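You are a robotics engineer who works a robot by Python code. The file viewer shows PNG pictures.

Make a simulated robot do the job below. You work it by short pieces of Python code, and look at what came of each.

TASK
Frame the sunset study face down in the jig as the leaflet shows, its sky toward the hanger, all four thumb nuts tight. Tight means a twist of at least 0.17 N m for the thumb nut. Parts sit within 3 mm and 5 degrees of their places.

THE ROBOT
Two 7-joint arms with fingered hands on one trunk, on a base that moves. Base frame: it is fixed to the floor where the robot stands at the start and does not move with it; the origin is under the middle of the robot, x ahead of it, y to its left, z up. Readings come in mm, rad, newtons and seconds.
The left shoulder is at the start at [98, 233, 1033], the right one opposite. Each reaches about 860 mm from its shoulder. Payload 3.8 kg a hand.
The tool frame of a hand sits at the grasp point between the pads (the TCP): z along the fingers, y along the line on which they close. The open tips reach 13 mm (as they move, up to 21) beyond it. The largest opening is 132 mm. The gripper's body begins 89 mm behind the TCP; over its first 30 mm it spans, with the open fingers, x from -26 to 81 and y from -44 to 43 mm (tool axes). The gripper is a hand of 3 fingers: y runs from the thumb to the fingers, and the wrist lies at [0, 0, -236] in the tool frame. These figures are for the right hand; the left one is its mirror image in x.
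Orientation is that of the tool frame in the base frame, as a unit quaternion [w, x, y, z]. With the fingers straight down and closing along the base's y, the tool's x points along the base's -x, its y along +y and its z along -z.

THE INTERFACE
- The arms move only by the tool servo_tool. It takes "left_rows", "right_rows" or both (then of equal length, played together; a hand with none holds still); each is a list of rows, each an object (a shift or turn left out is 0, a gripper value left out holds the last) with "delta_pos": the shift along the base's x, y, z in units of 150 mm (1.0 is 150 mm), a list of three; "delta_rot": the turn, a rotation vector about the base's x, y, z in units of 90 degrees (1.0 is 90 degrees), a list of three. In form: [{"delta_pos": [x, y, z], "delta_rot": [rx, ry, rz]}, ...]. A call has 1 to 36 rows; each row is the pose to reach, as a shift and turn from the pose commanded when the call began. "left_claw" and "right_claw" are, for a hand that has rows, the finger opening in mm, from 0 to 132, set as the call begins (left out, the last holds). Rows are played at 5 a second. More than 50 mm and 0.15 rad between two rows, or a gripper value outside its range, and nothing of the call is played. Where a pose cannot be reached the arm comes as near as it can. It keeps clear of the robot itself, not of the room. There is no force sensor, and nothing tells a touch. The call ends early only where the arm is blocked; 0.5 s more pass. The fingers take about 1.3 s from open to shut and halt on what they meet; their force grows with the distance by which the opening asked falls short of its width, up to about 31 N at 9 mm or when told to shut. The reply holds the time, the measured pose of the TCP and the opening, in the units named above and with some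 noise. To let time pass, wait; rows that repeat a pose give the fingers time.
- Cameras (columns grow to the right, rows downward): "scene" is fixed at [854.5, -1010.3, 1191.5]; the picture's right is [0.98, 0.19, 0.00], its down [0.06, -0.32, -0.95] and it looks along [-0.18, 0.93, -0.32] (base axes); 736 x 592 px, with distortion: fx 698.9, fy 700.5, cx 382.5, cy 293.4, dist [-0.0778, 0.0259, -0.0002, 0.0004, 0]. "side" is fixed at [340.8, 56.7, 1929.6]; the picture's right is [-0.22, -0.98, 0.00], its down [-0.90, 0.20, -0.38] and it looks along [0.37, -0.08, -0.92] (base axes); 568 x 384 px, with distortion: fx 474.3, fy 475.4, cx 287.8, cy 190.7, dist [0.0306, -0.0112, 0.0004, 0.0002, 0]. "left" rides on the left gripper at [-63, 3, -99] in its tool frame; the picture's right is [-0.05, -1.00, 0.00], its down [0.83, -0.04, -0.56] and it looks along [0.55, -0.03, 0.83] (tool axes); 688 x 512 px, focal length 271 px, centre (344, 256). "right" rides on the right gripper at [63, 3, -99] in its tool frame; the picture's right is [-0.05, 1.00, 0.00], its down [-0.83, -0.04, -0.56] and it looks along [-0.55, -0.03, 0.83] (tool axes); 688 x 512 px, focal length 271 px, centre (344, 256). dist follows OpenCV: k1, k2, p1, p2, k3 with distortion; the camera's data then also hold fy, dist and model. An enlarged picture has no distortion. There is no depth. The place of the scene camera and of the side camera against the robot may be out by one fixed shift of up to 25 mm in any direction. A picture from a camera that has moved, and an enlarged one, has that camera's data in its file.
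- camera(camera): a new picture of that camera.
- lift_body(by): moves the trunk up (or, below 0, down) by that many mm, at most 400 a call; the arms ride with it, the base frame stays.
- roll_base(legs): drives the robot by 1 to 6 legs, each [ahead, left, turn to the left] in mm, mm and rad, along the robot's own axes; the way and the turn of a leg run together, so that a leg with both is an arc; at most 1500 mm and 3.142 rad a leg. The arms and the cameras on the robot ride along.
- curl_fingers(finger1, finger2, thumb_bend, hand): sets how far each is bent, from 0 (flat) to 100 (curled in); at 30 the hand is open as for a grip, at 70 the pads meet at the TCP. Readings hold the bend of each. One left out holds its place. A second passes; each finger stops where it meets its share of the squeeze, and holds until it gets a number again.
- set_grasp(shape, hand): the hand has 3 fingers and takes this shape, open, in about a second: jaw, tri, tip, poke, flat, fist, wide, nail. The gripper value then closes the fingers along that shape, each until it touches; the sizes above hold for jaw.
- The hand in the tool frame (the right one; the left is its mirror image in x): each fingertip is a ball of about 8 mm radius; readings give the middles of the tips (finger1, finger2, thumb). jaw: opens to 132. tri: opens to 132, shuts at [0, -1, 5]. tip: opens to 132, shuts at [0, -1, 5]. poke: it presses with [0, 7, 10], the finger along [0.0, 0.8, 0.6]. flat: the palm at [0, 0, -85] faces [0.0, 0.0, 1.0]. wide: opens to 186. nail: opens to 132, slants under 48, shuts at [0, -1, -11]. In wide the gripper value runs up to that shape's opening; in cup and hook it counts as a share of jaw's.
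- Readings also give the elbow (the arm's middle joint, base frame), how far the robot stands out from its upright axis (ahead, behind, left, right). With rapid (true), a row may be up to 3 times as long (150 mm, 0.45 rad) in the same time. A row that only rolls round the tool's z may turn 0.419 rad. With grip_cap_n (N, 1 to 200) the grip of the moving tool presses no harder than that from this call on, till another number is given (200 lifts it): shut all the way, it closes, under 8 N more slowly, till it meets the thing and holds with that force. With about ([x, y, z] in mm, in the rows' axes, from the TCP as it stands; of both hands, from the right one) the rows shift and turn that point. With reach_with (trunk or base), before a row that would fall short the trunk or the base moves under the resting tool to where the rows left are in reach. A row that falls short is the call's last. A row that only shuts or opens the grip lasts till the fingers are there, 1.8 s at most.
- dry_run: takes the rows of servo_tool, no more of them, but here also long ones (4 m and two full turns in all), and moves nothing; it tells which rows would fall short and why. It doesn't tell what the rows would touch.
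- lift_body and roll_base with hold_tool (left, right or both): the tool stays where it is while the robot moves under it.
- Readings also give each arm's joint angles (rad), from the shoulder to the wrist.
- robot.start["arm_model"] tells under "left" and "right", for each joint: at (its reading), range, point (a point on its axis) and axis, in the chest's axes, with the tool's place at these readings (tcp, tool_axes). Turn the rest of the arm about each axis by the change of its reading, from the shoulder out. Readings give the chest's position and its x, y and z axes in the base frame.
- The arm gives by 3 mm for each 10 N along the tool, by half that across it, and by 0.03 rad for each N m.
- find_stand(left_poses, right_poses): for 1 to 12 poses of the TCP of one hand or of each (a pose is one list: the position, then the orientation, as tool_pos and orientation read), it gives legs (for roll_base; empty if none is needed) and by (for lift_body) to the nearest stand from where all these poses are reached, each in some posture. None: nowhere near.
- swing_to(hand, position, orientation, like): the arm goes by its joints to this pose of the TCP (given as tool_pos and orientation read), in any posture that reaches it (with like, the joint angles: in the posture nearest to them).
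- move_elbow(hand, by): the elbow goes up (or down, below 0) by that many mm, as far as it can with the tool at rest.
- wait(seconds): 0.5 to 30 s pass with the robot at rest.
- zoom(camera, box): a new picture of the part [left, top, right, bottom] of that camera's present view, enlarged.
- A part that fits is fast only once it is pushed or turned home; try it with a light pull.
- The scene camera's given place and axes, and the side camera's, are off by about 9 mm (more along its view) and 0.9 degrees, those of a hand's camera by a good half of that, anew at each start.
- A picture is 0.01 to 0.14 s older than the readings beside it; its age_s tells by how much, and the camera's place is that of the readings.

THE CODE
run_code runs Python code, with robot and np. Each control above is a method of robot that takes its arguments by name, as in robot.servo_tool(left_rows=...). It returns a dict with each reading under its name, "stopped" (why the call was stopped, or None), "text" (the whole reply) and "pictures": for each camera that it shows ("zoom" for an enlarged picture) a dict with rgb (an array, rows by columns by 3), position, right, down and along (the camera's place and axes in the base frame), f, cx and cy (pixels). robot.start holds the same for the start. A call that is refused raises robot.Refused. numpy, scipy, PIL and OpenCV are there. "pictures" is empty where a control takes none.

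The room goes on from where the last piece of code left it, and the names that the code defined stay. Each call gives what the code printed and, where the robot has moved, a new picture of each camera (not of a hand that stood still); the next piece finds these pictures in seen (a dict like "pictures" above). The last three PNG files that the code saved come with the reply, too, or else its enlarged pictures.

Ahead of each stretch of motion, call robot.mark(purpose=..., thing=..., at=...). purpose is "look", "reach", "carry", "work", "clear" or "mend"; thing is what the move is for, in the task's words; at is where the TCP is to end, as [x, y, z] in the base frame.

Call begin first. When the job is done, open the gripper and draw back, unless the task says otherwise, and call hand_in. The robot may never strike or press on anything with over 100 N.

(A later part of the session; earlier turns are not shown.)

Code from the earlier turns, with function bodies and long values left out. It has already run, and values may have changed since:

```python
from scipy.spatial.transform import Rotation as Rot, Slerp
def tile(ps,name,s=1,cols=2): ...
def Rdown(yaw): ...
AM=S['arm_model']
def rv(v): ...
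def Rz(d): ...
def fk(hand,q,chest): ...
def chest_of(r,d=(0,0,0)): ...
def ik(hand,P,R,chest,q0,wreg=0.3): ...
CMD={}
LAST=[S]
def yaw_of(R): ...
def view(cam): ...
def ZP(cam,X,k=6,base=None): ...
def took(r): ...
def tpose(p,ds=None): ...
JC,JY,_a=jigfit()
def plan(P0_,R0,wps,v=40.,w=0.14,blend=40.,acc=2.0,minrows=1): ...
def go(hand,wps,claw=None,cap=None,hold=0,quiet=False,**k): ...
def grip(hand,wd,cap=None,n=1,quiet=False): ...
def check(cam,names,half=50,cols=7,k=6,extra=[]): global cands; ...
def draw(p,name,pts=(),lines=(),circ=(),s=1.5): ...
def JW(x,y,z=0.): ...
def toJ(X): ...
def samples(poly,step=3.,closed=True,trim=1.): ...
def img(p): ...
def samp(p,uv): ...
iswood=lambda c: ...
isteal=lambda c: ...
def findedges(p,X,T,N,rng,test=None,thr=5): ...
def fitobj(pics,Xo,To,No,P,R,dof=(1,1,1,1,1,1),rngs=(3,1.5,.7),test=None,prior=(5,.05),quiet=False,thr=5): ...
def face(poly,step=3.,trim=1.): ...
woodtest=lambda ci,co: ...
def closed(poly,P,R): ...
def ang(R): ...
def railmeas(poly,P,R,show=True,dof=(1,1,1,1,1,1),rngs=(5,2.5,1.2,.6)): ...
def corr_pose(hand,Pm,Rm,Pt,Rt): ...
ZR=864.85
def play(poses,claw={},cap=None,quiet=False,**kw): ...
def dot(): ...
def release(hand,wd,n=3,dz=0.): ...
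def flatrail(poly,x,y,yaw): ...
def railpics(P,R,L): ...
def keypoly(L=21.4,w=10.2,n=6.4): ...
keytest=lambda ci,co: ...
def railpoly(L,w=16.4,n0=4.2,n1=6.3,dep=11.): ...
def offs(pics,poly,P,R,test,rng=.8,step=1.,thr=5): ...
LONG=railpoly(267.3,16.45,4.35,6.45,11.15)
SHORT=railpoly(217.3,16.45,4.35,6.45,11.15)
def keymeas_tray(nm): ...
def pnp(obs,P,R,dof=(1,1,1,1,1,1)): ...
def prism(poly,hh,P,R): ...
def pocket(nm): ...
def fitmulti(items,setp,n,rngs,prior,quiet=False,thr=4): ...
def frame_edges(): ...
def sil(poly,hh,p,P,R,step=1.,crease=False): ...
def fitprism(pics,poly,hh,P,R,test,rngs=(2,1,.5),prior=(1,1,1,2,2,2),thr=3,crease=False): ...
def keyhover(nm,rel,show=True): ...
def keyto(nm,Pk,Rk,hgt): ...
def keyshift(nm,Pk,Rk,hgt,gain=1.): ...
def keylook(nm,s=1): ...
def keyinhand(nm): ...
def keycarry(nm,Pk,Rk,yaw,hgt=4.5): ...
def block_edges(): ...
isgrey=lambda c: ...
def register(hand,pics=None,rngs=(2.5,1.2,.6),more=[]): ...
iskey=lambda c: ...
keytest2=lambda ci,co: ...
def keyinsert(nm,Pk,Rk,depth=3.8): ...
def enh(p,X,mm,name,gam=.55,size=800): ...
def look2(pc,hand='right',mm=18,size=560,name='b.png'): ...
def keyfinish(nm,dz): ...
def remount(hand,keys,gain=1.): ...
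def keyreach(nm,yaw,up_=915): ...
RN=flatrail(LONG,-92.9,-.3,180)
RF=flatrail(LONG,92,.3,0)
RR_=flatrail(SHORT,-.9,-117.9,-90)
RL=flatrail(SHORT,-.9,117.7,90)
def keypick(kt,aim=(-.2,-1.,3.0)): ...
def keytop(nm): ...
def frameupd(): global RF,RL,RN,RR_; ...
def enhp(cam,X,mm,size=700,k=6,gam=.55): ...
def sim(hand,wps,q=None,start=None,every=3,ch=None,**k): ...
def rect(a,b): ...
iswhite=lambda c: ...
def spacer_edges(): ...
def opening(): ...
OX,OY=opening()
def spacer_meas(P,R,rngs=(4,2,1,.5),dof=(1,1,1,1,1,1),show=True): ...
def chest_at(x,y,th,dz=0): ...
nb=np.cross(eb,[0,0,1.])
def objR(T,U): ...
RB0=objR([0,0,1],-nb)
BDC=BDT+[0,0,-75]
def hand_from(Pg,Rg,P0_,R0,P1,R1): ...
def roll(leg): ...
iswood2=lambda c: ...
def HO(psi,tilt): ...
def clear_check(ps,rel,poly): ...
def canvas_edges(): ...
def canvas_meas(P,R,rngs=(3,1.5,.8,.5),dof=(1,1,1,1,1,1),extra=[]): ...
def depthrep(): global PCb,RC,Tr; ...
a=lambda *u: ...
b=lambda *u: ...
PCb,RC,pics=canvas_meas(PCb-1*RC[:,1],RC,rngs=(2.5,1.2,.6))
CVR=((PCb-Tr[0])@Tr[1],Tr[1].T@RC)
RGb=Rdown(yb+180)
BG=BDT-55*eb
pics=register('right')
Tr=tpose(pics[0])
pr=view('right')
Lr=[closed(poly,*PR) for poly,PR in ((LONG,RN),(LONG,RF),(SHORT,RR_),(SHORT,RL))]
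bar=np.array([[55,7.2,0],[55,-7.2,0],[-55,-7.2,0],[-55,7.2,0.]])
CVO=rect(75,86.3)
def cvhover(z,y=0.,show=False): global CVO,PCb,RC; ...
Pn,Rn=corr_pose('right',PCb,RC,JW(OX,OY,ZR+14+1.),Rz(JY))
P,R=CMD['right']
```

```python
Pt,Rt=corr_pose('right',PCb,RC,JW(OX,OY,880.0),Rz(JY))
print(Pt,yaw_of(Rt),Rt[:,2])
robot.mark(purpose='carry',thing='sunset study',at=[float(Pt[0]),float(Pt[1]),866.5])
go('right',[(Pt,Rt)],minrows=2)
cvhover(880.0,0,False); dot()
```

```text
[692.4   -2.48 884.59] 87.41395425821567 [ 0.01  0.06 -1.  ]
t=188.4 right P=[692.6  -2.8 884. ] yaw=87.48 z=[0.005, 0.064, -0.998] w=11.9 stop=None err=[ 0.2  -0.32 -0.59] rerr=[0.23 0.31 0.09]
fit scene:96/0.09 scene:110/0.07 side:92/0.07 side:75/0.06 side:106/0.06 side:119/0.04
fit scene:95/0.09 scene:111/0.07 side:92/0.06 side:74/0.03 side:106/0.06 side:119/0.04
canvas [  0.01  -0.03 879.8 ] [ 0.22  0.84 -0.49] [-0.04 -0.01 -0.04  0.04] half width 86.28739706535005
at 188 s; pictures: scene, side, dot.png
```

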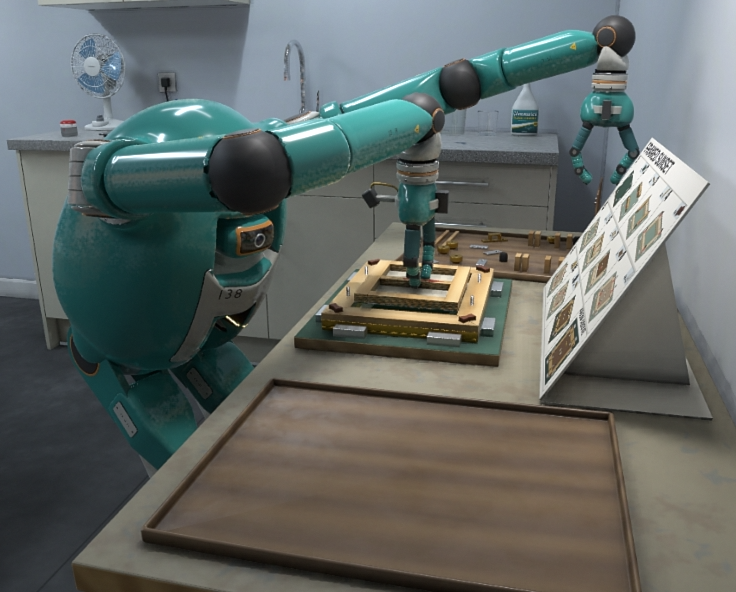

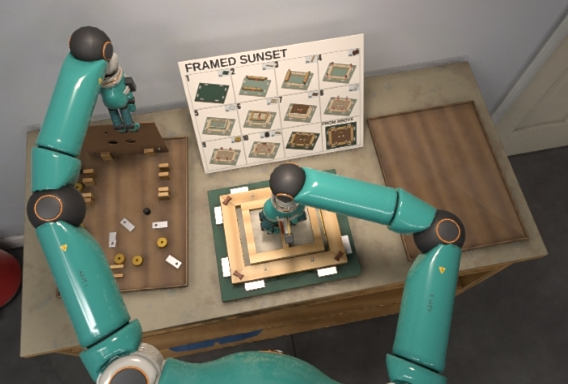

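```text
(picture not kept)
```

```python
Pt,Rt=corr_pose('right',PCb,RC,JW(OX,OY,872.0),Rz(JY))
print(Pt,yaw_of(Rt),Rt[:,2])
go('right',[(Pt,Rt)],v=4)
cvhover(872.0,0,True)
```

```text
[692.32  -2.41 876.81] 87.24579814451981 [ 0.03  0.05 -1.  ]
t=189.6 right P=[691.7  -2.  875.7] yaw=87.17 z=[0.025, 0.049, -0.998] w=11.8 stop=None err=[-0.62  0.41 -1.11] rerr=[-0.1   0.03 -0.08]
fit scene:84/0.08 scene:106/0.04 side:90/0.04 side:70/0.03 side:104/0.03 side:122/0.04
fit scene:81/0.07 scene:106/0.04 side:90/0.04 side:70/0.04 side:104/0.03 side:122/0.04
canvas [ -0.05   0.13 872.43] [-0.64 -1.12  0.8 ] [ 0.04 -0.01  0.03  0.01] half width 86.29140700524552
a.png cell 736 589
at 190 s; pictures: scene, right, side, a.png
```

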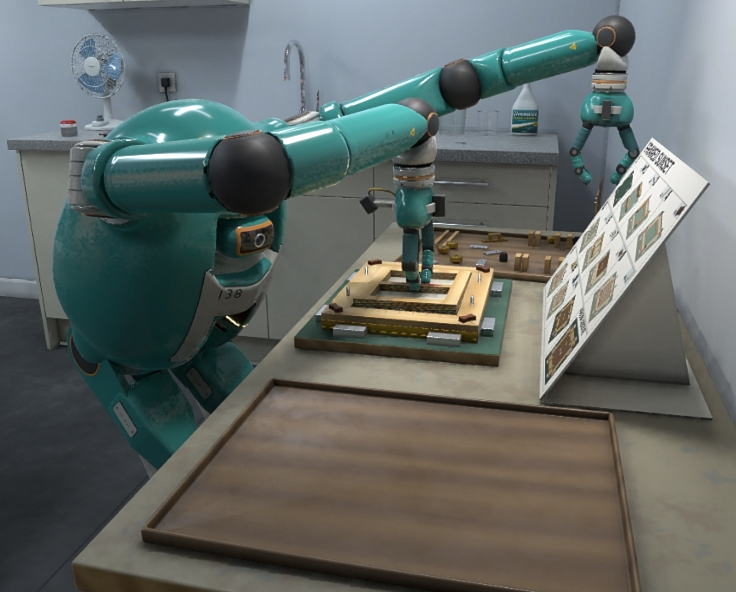

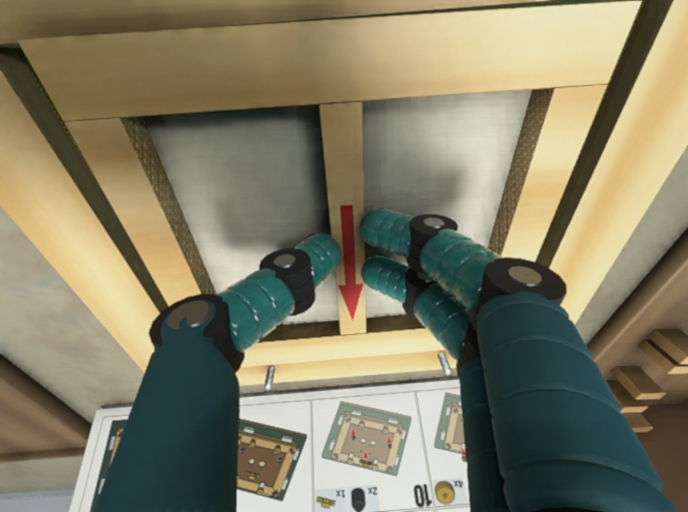

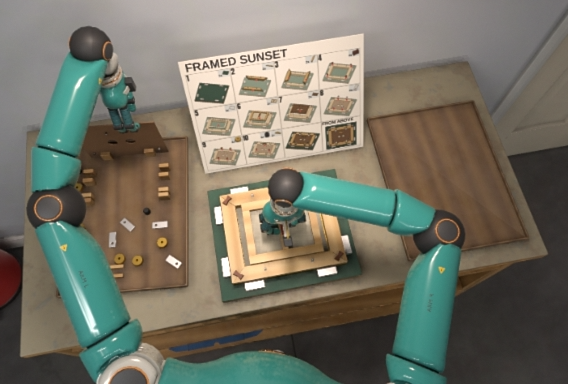

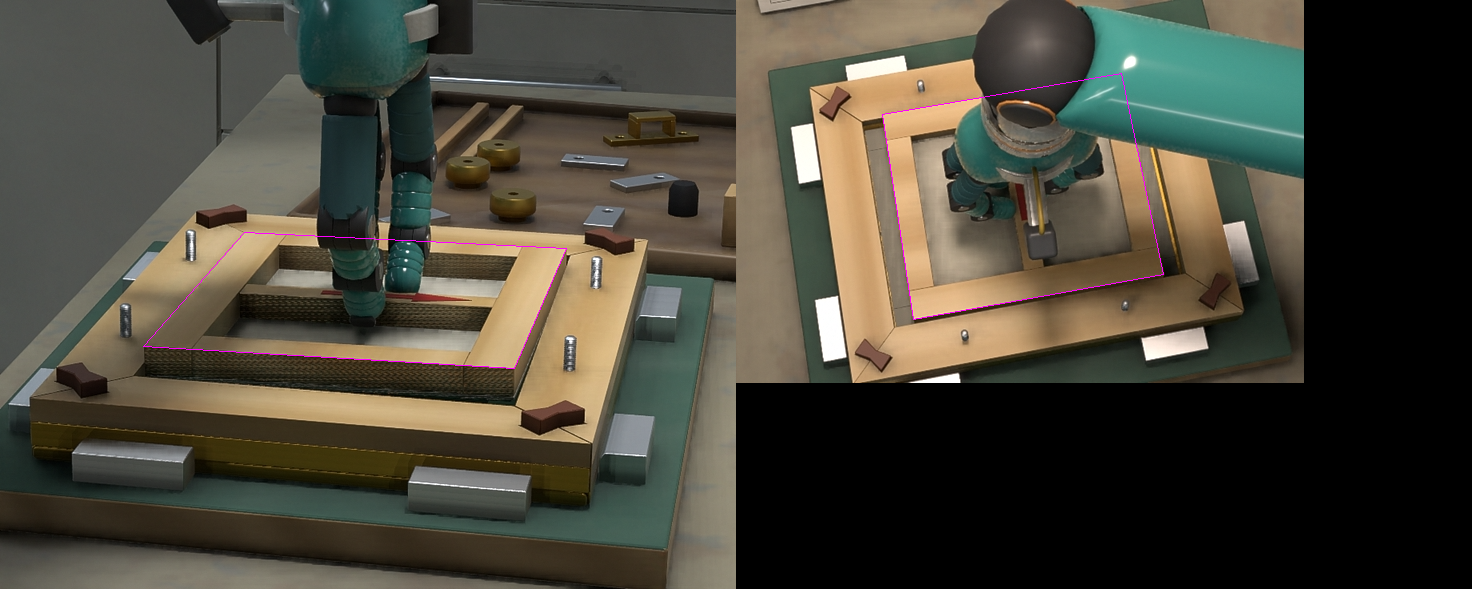

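```python
Rm=Rot.from_matrix(RC@Rz(JY).T).as_rotvec(); RCh=rv(Rm*0.5)@Rz(JY)
Pt,Rt=corr_pose('right',PCb,RCh,JW(OX,OY,861.8),Rz(JY))
print(Pt,yaw_of(Rt),Rt[:,2])
go('right',[(Pt,Rt)],v=5)
cvhover(862.0,0,True)
```

```text
[692.41  -2.57 866.17] 87.53874717700444 [ 0.02  0.06 -1.  ]
t=190.8 right P=[691.3  -2.1 865.2] yaw=87.61 z=[0.013, 0.058, -0.998] w=11.8 stop=None err=[-1.11  0.47 -0.97] rerr=[-0.03  0.13  0.08]
fit scene:106/0.11 scene:115/0.10 side:92/0.11 side:73/0.08 side:92/0.11 side:112/0.10
fit scene:107/0.11 scene:115/0.10 side:91/0.09 side:73/0.07 side:93/0.11 side:113/0.11
canvas [  0.37  -0.09 861.73] [-0.1   0.17 -0.08] [ 0.1  -0.   -0.13  0.01] half width 86.27768412677403
a.png cell 736 589
at 191 s; pictures: scene, right, side, a.png
```

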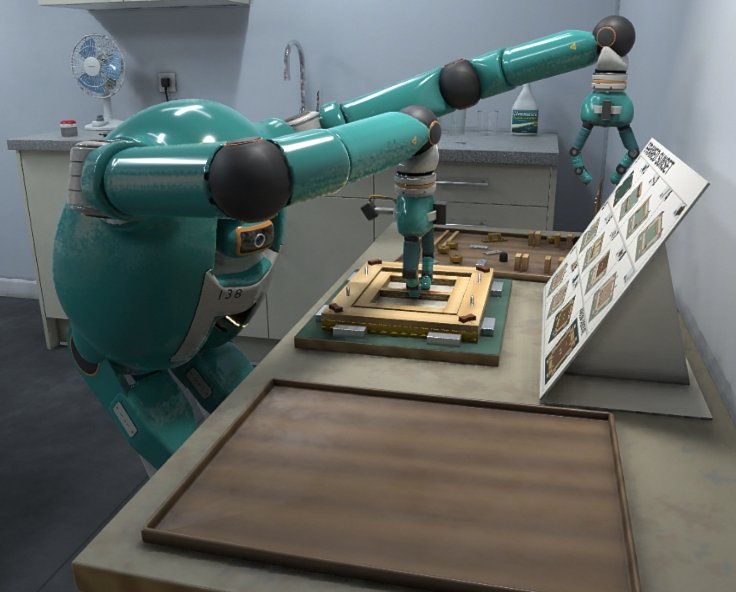

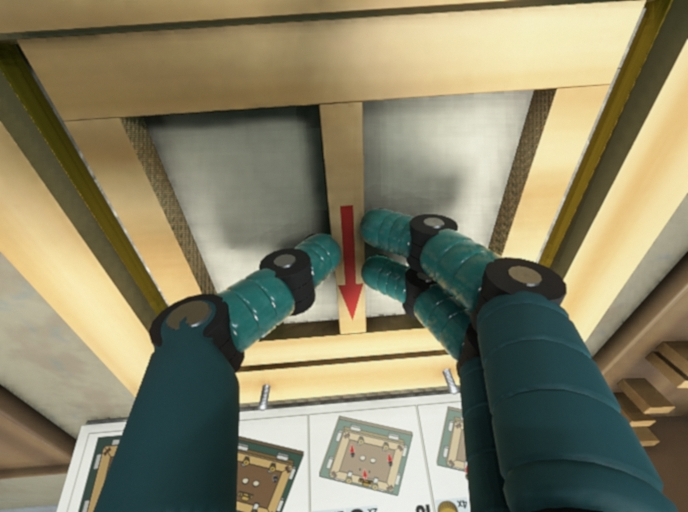

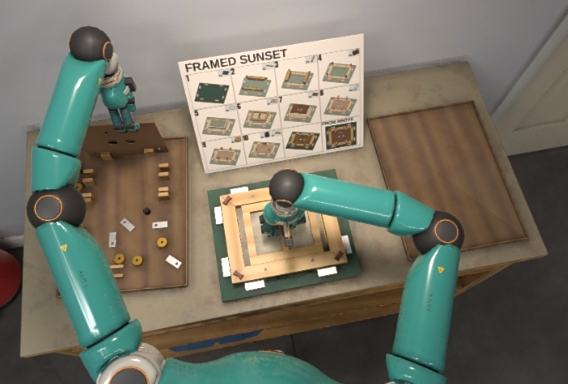

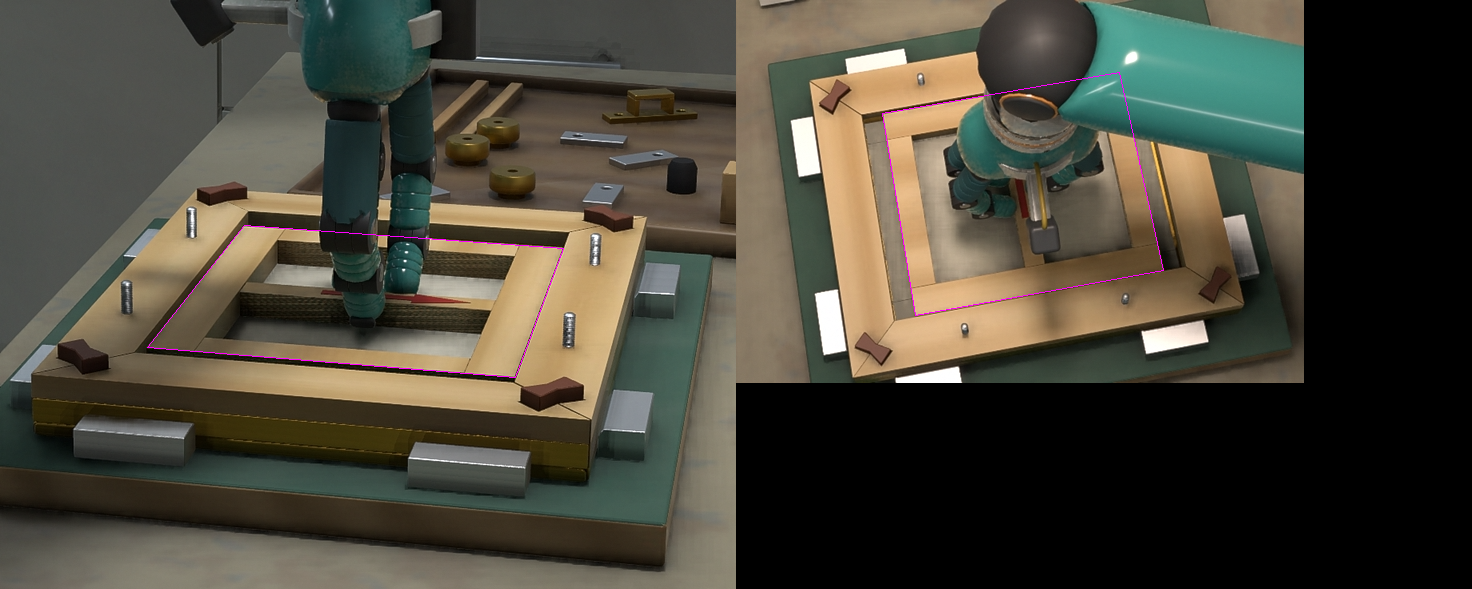

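```python
ch=chest_of(LAST[0])
GL=BG-[0,0,6.5]
relL=(RB0.T@(GL-BDC),RB0.T@RGb)   # left tool in board frame
print(relL)
RrB=np.stack([[0,1,0],[1,0,0],[0,0,-1.]],axis=1)  # right tool axes in board frame
def follow(hand,q,P0_,R0,wps):
    rg=np.array(AM[hand]['range']); worst=0; mm=9
    for Pp,Rp in plan(P0_,R0,wps):
        q,er=ik(hand,Pp,Rp,ch,q,wreg=3); worst=max(worst,er); mm=min(mm,np.min(np.minimum(q-rg[:,0],rg[:,1]-q)))
    return q,worst,mm
qL=np.array(LAST[0]['left_joint angles']); qR=np.array(LAST[0]['right_joint angles'])
for psi,tilt,C in [(90,45,(700,-10,975)),(60,45,(700,0,975)),(45,45,(700,0,975)),(30,50,(700,0,975)),(60,55,(700,20,975)),(75,50,(700,20,975)),(45,60,(720,20,985))]:
    RB=HO(psi,tilt); C=np.array(C,float)
    PL,RL_=C+RB@relL[0],RB@relL[1]; PR,RRt=C,RB@RrB
    a=follow('left',qL,GL+[0,0,45],RGb,[(PL,RL_)])
    b=follow('right',qR,CMD['right'][0]+[0,0,50],CMD['right'][1],[(PR+RB[:,2]*40,RRt),(PR,RRt)])
    c=follow('right',b[0],PR,RRt,[(JW(0,0,880),Rdown(JY))])
    print(psi,tilt,'L',a[0].round(2),round(a[1],1),round(a[2],2),'R',b[0].round(2),round(b[1],1),round(b[2],2),'| end',c[0].round(2),round(c[1],1),round(c[2],2))
    print('     elbows',fk('left',a[0],ch)[2][3].round(),fk('right',b[0],ch)[2][3].round(),'wrists',(PL-236*RL_[:,2]).round(),(PR-236*RRt[:,2]).round())
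```

```text
(array([ 68.5, -55. ,  -0. ]), array([[ 0.,  0., -1.],
       [-1.,  0.,  0.],
       [ 0.,  1.,  0.]]))
90 45 L [ 2.42  1.5  -1.51  2.   -0.96  0.87  2.86] 0.0 0.11 R [ 1.86  0.95 -0.82  1.69  2.1  -1.37 -0.72] 0.0 0.35 | end [ 2.23  0.7  -1.33  1.7   1.78 -1.59  1.18] 0.0 0.42
     elbows [ 666.  489. 1159.] [ 487. -353. 1028.] wrists [ 755.  205. 1190.] [ 700. -177. 1142.]
60 45 L [ 2.29  1.24 -1.41  1.53 -0.62  1.25  2.14] 0.0 0.07 R [ 1.89  1.1  -0.89  2.05  1.74 -1.08  0.03] 0.0 0.35 | end [ 2.2   0.69 -1.28  1.7   1.75 -1.63  1.19] 0.0 0.38
     elbows [ 710.  416. 1140.] [ 455. -380. 1052.] wrists [ 855.  159. 1190.] [ 617. -145. 1142.]
45 45 L [ 2.27  1.05 -1.38  1.25 -0.59  1.5   1.9 ] 0.0 0.03 R [ 1.95  1.11 -0.93  2.18  1.49 -1.09  0.48] 0.0 0.32 | end [ 2.17  0.68 -1.24  1.7   1.73 -1.66  1.19] 0.0 0.33
     elbows [ 726.  356. 1131.] [ 456. -378. 1066.] wrists [ 891.  113. 1190.] [ 582. -118. 1142.]
30 50 L [ 2.32  0.83 -1.37  0.99 -0.65  1.75  1.7 ] 0.0 0.01 R [ 1.96  1.08 -0.95  2.33  1.16 -1.19  0.94] 0.0 0.15 | end [ 2.13  0.67 -1.18  1.7   1.68 -1.71  1.2 ] 0.0 0.19
     elbows [ 725.  284. 1138.] [ 464. -372. 1065.] wrists [ 897.   50. 1208.] [ 543.  -90. 1127.]
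60 55 L [ 2.39  1.22 -1.45  1.53 -0.73  1.36  2.24] 0.0 0.09 R [ 1.78  1.1  -0.85  2.13  1.65 -0.89  0.06] 0.0 0.35 | end [ 2.18  0.69 -1.25  1.7   1.73 -1.65  1.19] 0.0 0.36
     elbows [ 705.  406. 1163.] [ 446. -387. 1025.] wrists [ 835.  144. 1224.] [ 603. -147. 1110.]
75 50 L [ 2.38  1.41 -1.47  1.77 -0.78  1.13  2.48] 0.0 0.1 R [ 1.81  1.01 -0.82  1.91  1.93 -1.1  -0.36] 0.0 0.35 | end [ 2.21  0.7  -1.3   1.7   1.76 -1.61  1.18] 0.0 0.4
     elbows [ 682.  463. 1158.] [ 471. -368. 1023.] wrists [ 804.  195. 1208.] [ 653. -155. 1127.]
45 60 L [ 2.42  0.99 -1.43  1.2  -0.75  1.62  1.97] 0.0 0.07 R [ 1.78  1.08 -0.85  2.24  1.22 -0.89  0.55] 0.0 0.24 | end [ 2.12  0.66 -1.17  1.7   1.68 -1.72  1.2 ] 0.0 0.27
     elbows [ 715.  334. 1168.] [ 450. -384. 1022.] wrists [ 867.   89. 1249.] [ 575. -125. 1103.]
at 191 s; pictures: none, as the robot has not moved
```

```python
BO=rect(75,100)
p=view('left'); 
tile([draw(p,None,lines=[closed(BO,BDC,RB0)],s=1),draw(ZP('left',BG,3),None,lines=[closed(BO,BDC,RB0)],s=1),draw(ZP('side',BDC,4),None,lines=[closed(BO,BDC,RB0)],s=1)],'a.png',cols=3)
RBH=HO(60,45); CH=np.array([700,0,985.])
PLH,RLH=CH+RBH@relL[0],RBH@relL[1]
RRH=RBH@RrB; PRW=CH+RBH[:,2]*55
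ps=plan(GL,RGb,[(GL+[0,0,48],RGb,16),(GL+[-25,-5,62],RGb),(PLH,RLH)],blend=15)
relB=(RGb.T@(BDC-GL),RGb.T@RB0)
clear_check(ps[6:],relB,BO)
for P_,R_ in ps:
    c=P_+R_@relB[0]+BO@(R_@relB[1]).T
    print(P_.round(),c[:,2].min().round(),'max U',((c-CH)@RBH[:,2]).max().round(),'corner',c[np.argmin(c[:,1])].round())
```

```text
a.png cell 688 512
lowest 877.4694101839791 leaflet gap 25.035343079343534
[980. 286. 973.] 830.0 max U -248.0 corner [974. 241. 980.]
[980. 286. 985.] 841.0 max U -240.0 corner [974. 241. 991.]
[ 980.  286. 1000.] 856.0 max U -230.0 corner [ 974.  241. 1006.]
[ 975.  285. 1019.] 875.0 max U -214.0 corner [ 969.  240. 1025.]
[ 947.  269. 1031.] 885.0 max U -186.0 corner [939. 222. 889.]
[ 930.  244. 1032.] 880.0 max U -165.0 corner [917. 191. 892.]
[ 912.  218. 1032.] 878.0 max U -144.0 corner [896. 159. 895.]
[ 895.  193. 1032.] 877.0 max U -124.0 corner [875. 126. 899.]
[ 877.  167. 1032.] 879.0 max U -105.0 corner [856.  94. 903.]
[ 860.  142. 1032.] 883.0 max U -87.0 corner [837.  62. 907.]
[ 842.  116. 1033.] 889.0 max U -69.0 corner [820.  30. 912.]
[ 825.   91. 1033.] 897.0 max U -51.0 corner [803.  -2. 917.]
[ 807.   65. 1033.] 907.0 max U -34.0 corner [788. -34. 922.]
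[ 789.   40. 1033.] 919.0 max U -17.0 corner [774. -65. 927.]
[ 776.   21. 1033.] 929.0 max U -4.0 corner [763. -88. 931.]
[ 772.   14. 1033.] 932.0 max U 0.0 corner [760. -96. 932.]
at 191 s; pictures: none, as the robot has not moved
```

```python
Rmid=Slerp([0,1],Rot.from_matrix([RGb,RLH]))(0.35).as_matrix()
WPL=[(GL+[0,0,48],RGb,16),(GL+[-30,-8,85],RGb),(np.array([868,195,1072.]),Rmid),(PLH,RLH)]
ps=plan(GL,RGb,WPL,blend=25)
clear_check(ps[6:],relB,BO)
for P_,R_ in ps:
    c=P_+R_@relB[0]+BO@(R_@relB[1]).T
    print(P_.round(),c[:,2].min().round(),'max U',((c-CH)@RBH[:,2]).max().round(),'corner',c[np.argmin(c[:,1])].round())
sim('left',WPL,start=(GL,RGb),blend=25)
p=view('left'); 
tile([draw(p,None,lines=[closed(BO,BDC,RB0)],s=1),draw(ZP('left',BG,3),None,lines=[closed(BO,BDC,RB0)],s=1),draw(ZP('side',BDC,4),None,lines=[closed(BO,BDC,RB0)],s=1)],'c.png',cols=3)
```

```text
lowest 911.5441642123274 leaflet gap 55.53166984328129
[980. 286. 973.] 830.0 max U -248.0 corner [974. 241. 980.]
[980. 286. 985.] 841.0 max U -240.0 corner [974. 241. 991.]
[ 980.  286. 1001.] 858.0 max U -229.0 corner [ 974.  241. 1008.]
[ 973.  284. 1026.] 882.0 max U -207.0 corner [ 967.  239. 1032.]
[ 948.  274. 1052.] 907.0 max U -174.0 corner [941. 228. 909.]
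[ 923.  250. 1060.] 910.0 max U -146.0 corner [911. 199. 920.]
[ 900.  227. 1065.] 912.0 max U -121.0 corner [884. 169. 927.]
[ 877.  204. 1070.] 915.0 max U -98.0 corner [858. 139. 935.]
[ 859.  178. 1068.] 915.0 max U -80.0 corner [838. 106. 938.]
[ 845.  151. 1063.] 913.0 max U -65.0 corner [822.  72. 937.]
[ 830.  124. 1057.] 913.0 max U -51.0 corner [808.  37. 936.]
[ 815.   96. 1051.] 915.0 max U -38.0 corner [794.   3. 935.]
[ 801.   69. 1045.] 919.0 max U -25.0 corner [782. -30. 934.]
[ 786.   42. 1039.] 925.0 max U -12.0 corner [770. -63. 933.]
[ 775.   21. 1035.] 930.0 max U -3.0 corner [763. -88. 932.]
[ 772.   14. 1033.] 932.0 max U 0.0 corner [760. -96. 932.]
0 [ 2.3   1.2  -1.53  0.86 -1.34  1.78  0.38] 0.0 [ 713.91  402.58 1140.3 ]
3 [ 2.4   1.16 -1.54  0.75 -1.36  1.89  0.34] 0.0 [ 709.76  386.25 1162.81]
6 [ 2.47  1.18 -1.49  0.93 -1.14  2.01  0.84] 0.0 [ 700.5   393.21 1179.8 ]
9 [ 2.44  1.19 -1.46  1.09 -0.85  1.88  1.4 ] 0.0 [ 702.61  397.77 1172.58]
12 [ 2.37  1.22 -1.46  1.33 -0.65  1.55  1.85] 0.0 [ 705.66  407.83 1158.44]
15 [ 2.34  1.24 -1.47  1.51 -0.59  1.26  2.12] 0.0 [ 706.71  413.79 1150.85]
c.png cell 688 512
at 191 s; pictures: none, as the robot has not moved
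```

```python
p=view('left'); 
tile([draw(p,None,lines=[closed(BO,BDC,RB0)],s=1),draw(ZP('left',BG,3),None,lines=[closed(BO,BDC,RB0)],s=1),draw(ZP('side',BDC,4),None,lines=[closed(BO,BDC,RB0)],s=1)],'c.png',cols=2)
```

```text
c.png cell 688 512
at 191 s; pictures: c.png
```

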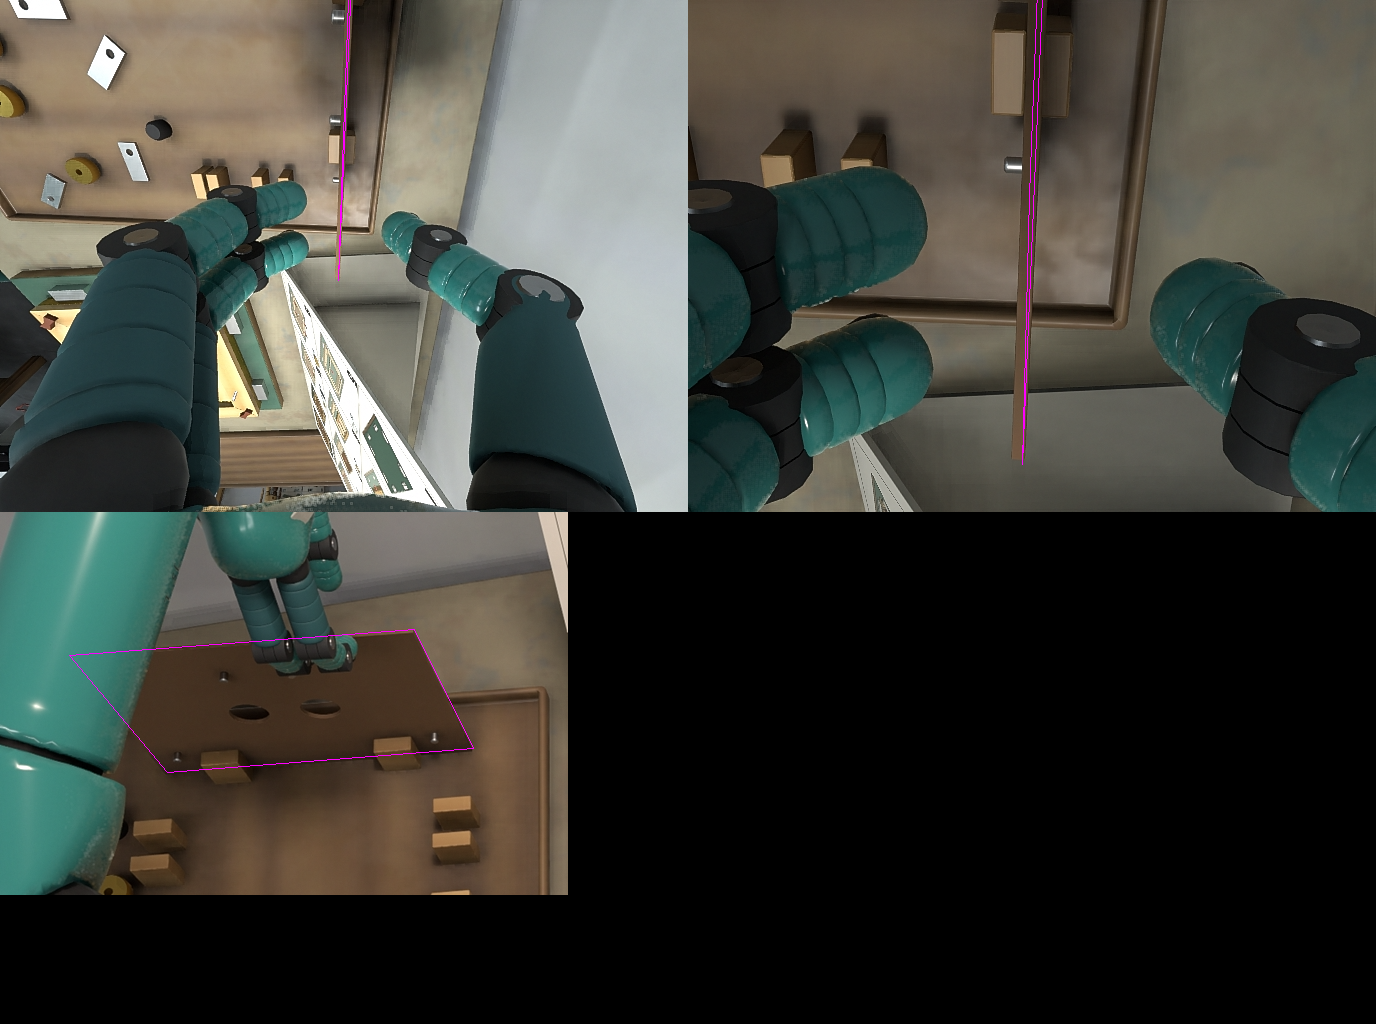

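```python
robot.mark(purpose='clear',thing='sunset study',at=PRW.tolist())
release('right',30,3)
P_,R_=CMD['right']
pr=plan(P_,R_,[(P_+[0,0,35],R_,20),(PRW,RRH)],blend=25)
GLc=GL-nb*0.7
pl=plan(*CMD['left'],[(GLc,RGb)],v=12)
pl=[CMD['left']]*(len(pr)-len(pl))+pl
robot.mark(purpose='reach',thing='backboard',at=GLc.tolist())
play({'right':pr,'left':pl},{'left':24})
r=grip('left',0,28,4)
CVO=rect(75,100)
PCb,RC,pics=canvas_meas(JW(OX,OY,861.8),Rz(JY)); print(toJ(PCb)-[OX,OY,0],ang(RC)-[JY,0,0])
tile([draw(p,None,lines=[closed(CVO,PCb,RC)],s=1) for p in (ZP('scene',PCb,3.6),ZP('side',PCb,3.4))],'a.png')
```

```text
open 30.2
t=194.9 right P=[ 680.2  -33.9 1022.9] yaw=60.20 z=[0.355, 0.613, -0.706] w=30.2 stop=None err=[-0.35 -0.22 -0.99] rerr=[ 0.01 -0.16  0.07]
t=194.9 left P=[979.1 286.6 968.5] yaw=172.54 z=[0.0, 0.0, -1.0] w=23.6 stop=None err=[-0.49  0.74 -0.9 ] rerr=[0.   0.   0.01]
t=196.4 left P=[979.  286.2 968.2] yaw=172.54 z=[0.002, 0.001, -1.0] w=0.0 stop=None err=[-0.59  0.34 -1.2 ] rerr=[ 0.08 -0.09  0.01]
  tips [[-11.3, 5.8, 4.7], [12.5, 5.7, 3.9], [0.6, -6.9, 3.1]] [71.0, 71.0, 71.0]
fit scene:110/0.10 scene:123/0.06 side:79/0.18 side:73/0.15 side:87/0.16 side:95/0.24
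[  0.63   1.48 862.37] [0.12 0.15 0.74]
a.png cell 736 589
at 196 s; pictures: scene, right, left, side, a.png
```

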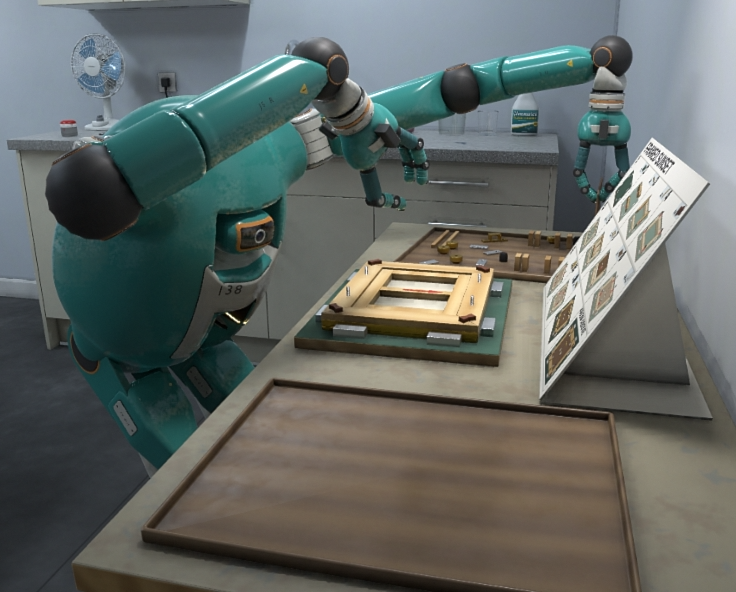

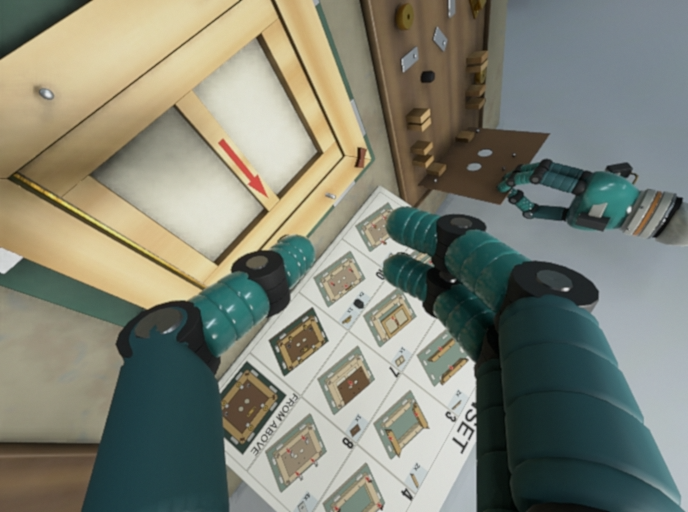

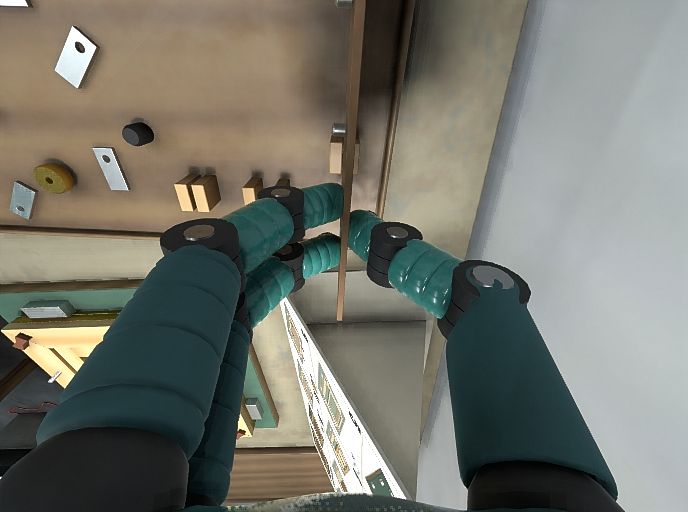

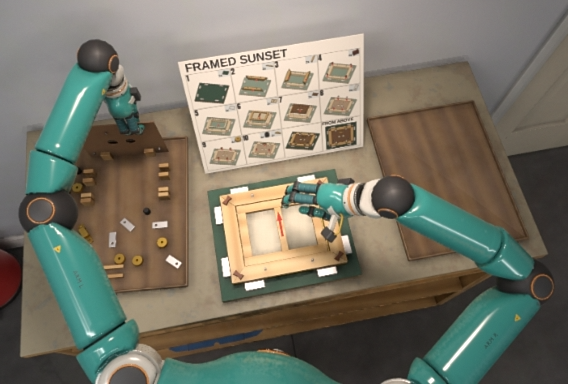

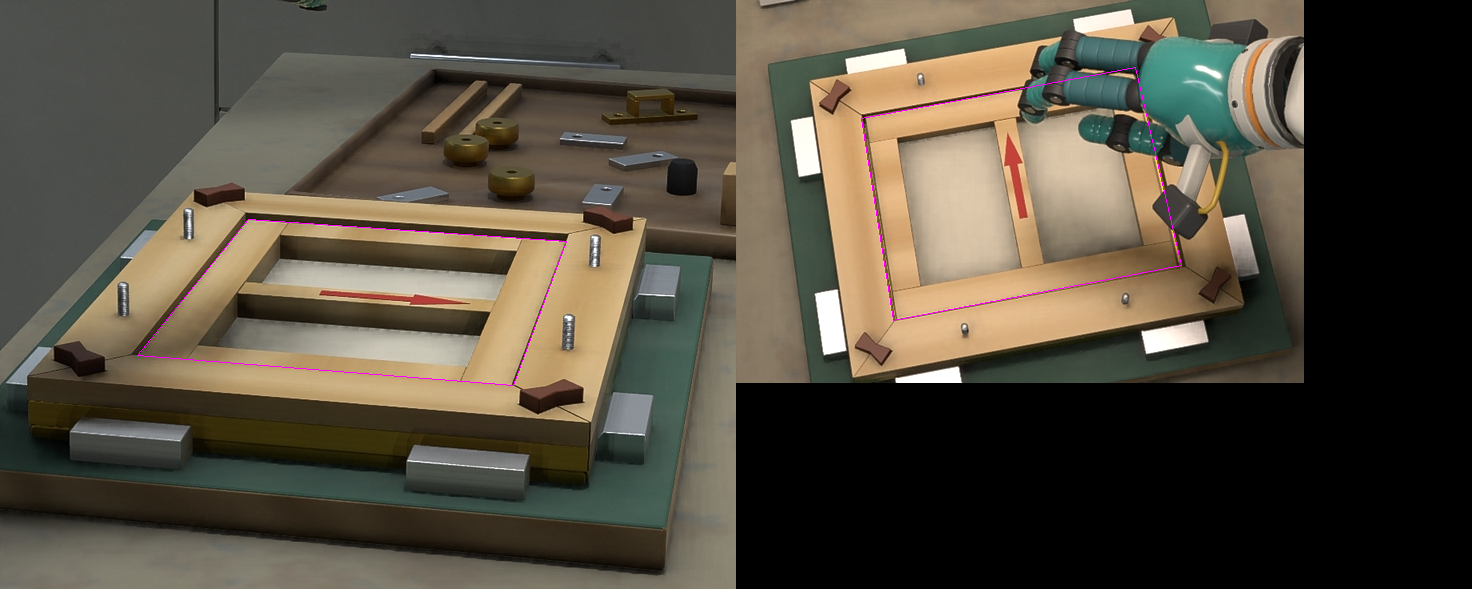

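```python
robot.mark(purpose='reach',thing='backboard',at=CH.tolist())
r=took(robot.set_grasp(shape='wide',hand='right')); print(r['right_grip_width'],r['right_fingertips'],r['right_bend'])
robot.mark(purpose='carry',thing='backboard',at=PLH.tolist())
WPL[0]=(GLc+[0,0,48],RGb,16)
go('left',WPL,blend=25)
```

```text
151.0 [[12.0, 99.1, -10.1], [-12.6, 100.5, -9.5], [0.9, -96.6, -10.7]] [6.0, 5.0, 32.0]
t=201.1 left P=[ 771.5   15.3 1033.5] yaw=-120.20 z=[-0.356, -0.609, -0.709] w=0.0 stop=None err=[-0.35  0.85  0.06] rerr=[ 0.16 -0.02 -0.26]
at 201 s; pictures: scene, right, left, side
```

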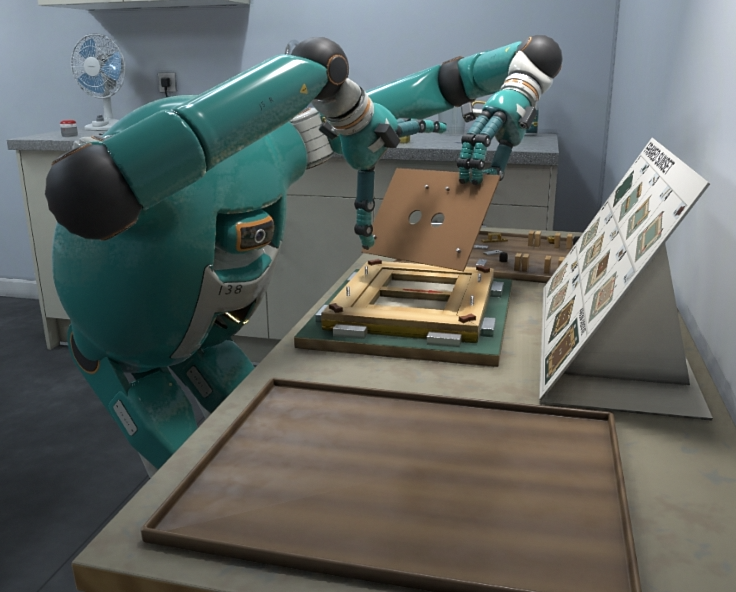

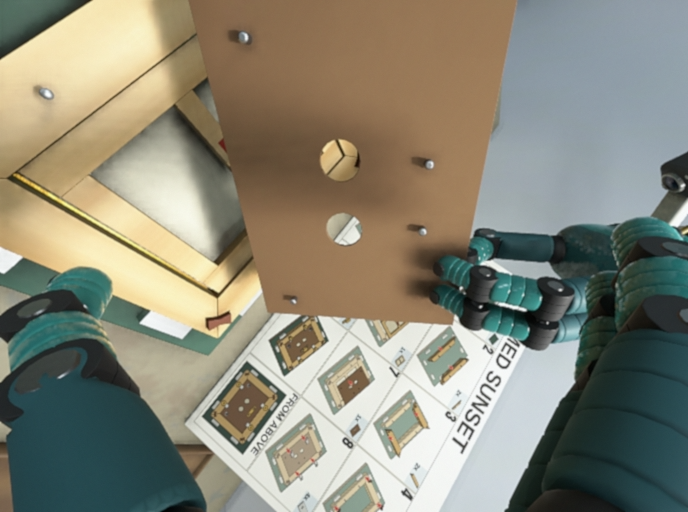

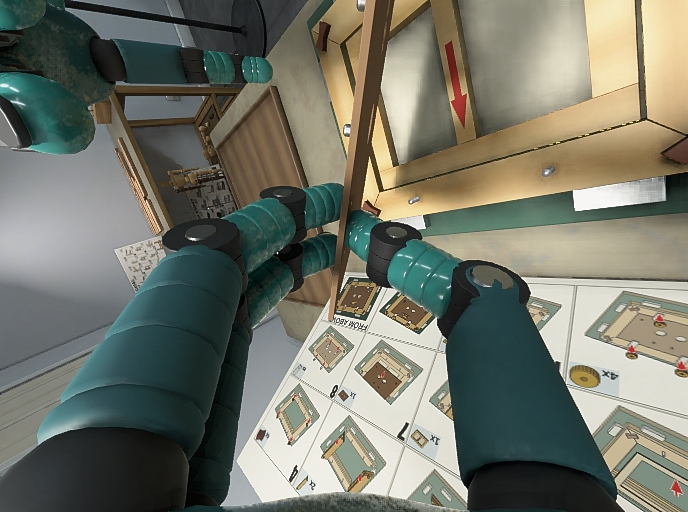

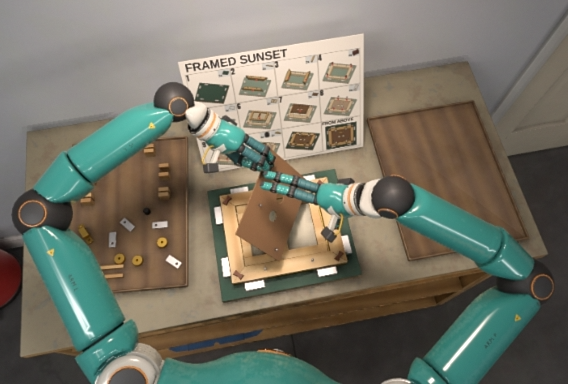

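```python
ps_=ZP('scene',CH,3.5); pd_=ZP('side',CH,3); prr=view('right')
tile([draw(p,None,lines=[closed(BO,CH,RBH)],s=1) for p in (ps_,pd_,prr)],'a.png')
```

```text
a.png cell 736 589
at 201 s; pictures: a.png
```

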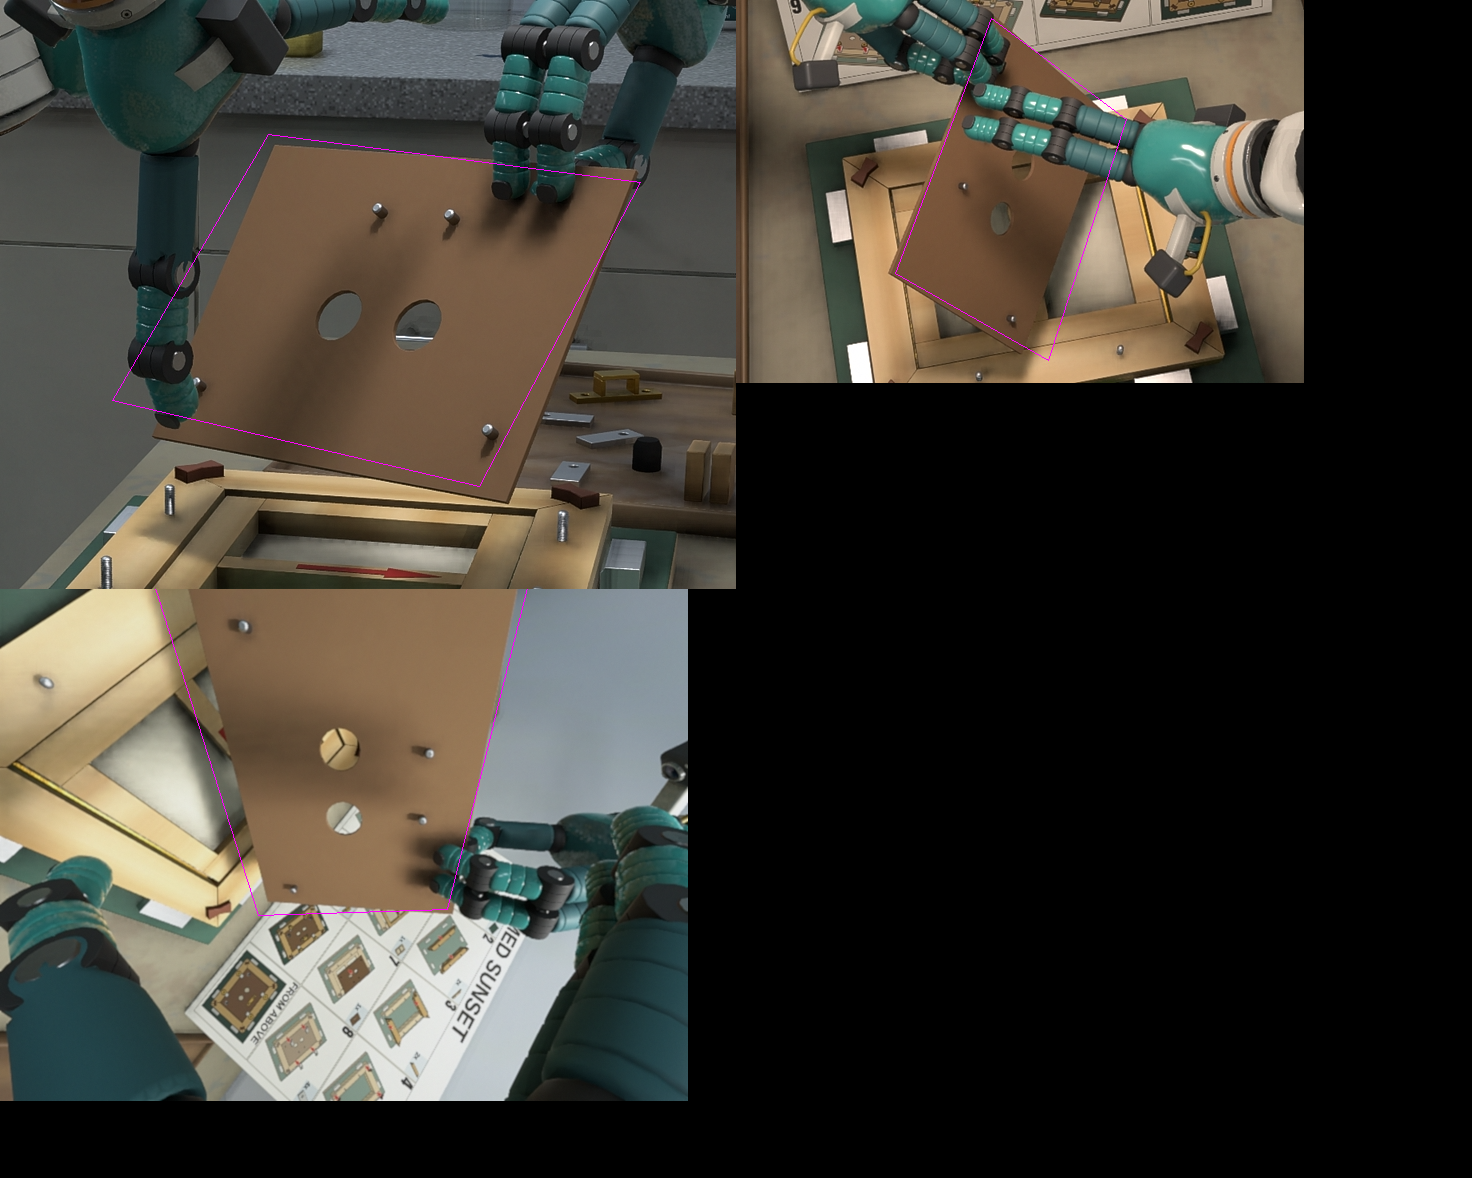

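```python
obs=[(ps_,(276,145),(75,100,0)),(ps_,(634,170),(75,-100,0)),(ps_,(507,499),(-75,-100,0)),(ps_,(152,436),(-75,100,0)),(pd_,(892-736,270),(75,100,0)),(pd_,(1026-736,350),(-75,100,0)),(prr,(267,902-589),(-75,-100,0)),(prr,(451,912-589),(75,-100,0))]
PB,RB=pnp(obs,CH,RBH); print(PB,np.degrees(Rot.from_matrix(RBH.T@RB).as_rotvec()))
def isbrown(a): return a[0]>a[1]*1.15 and a[1]>a[2]*1.08 and a[0]<a[1]*1.7
def circ(c,r,n=36): a=np.linspace(0,2*np.pi,n,endpoint=False); return np.stack([c[0]+r*np.cos(a),c[1]+r*np.sin(a),np.full(n,c[2] if len(c)>2 else 0.)],1)
pics=[ZP('scene',PB+RB@[sx*40,sy*50,0],6) for sx in(-1,1) for sy in(-1,1)]+[ZP('side',PB+RB@[0,sy*50,0],5) for sy in(-1,1)]
tile([draw(p,None,lines=[closed(BO,PB,RB),closed(circ((0,22),11.5),PB,RB),closed(circ((0,-22),11.5),PB,RB)],s=1) for p in pics[:4]],'a.png')
```

```text
pnp res [0.26 2.48 1.36 0.75 1.94 2.68 1.46 2.11]
[706.6    6.46 977.69] [-3.14 -7.96  1.08]
a.png cell 736 589
at 201 s; pictures: a.png
```

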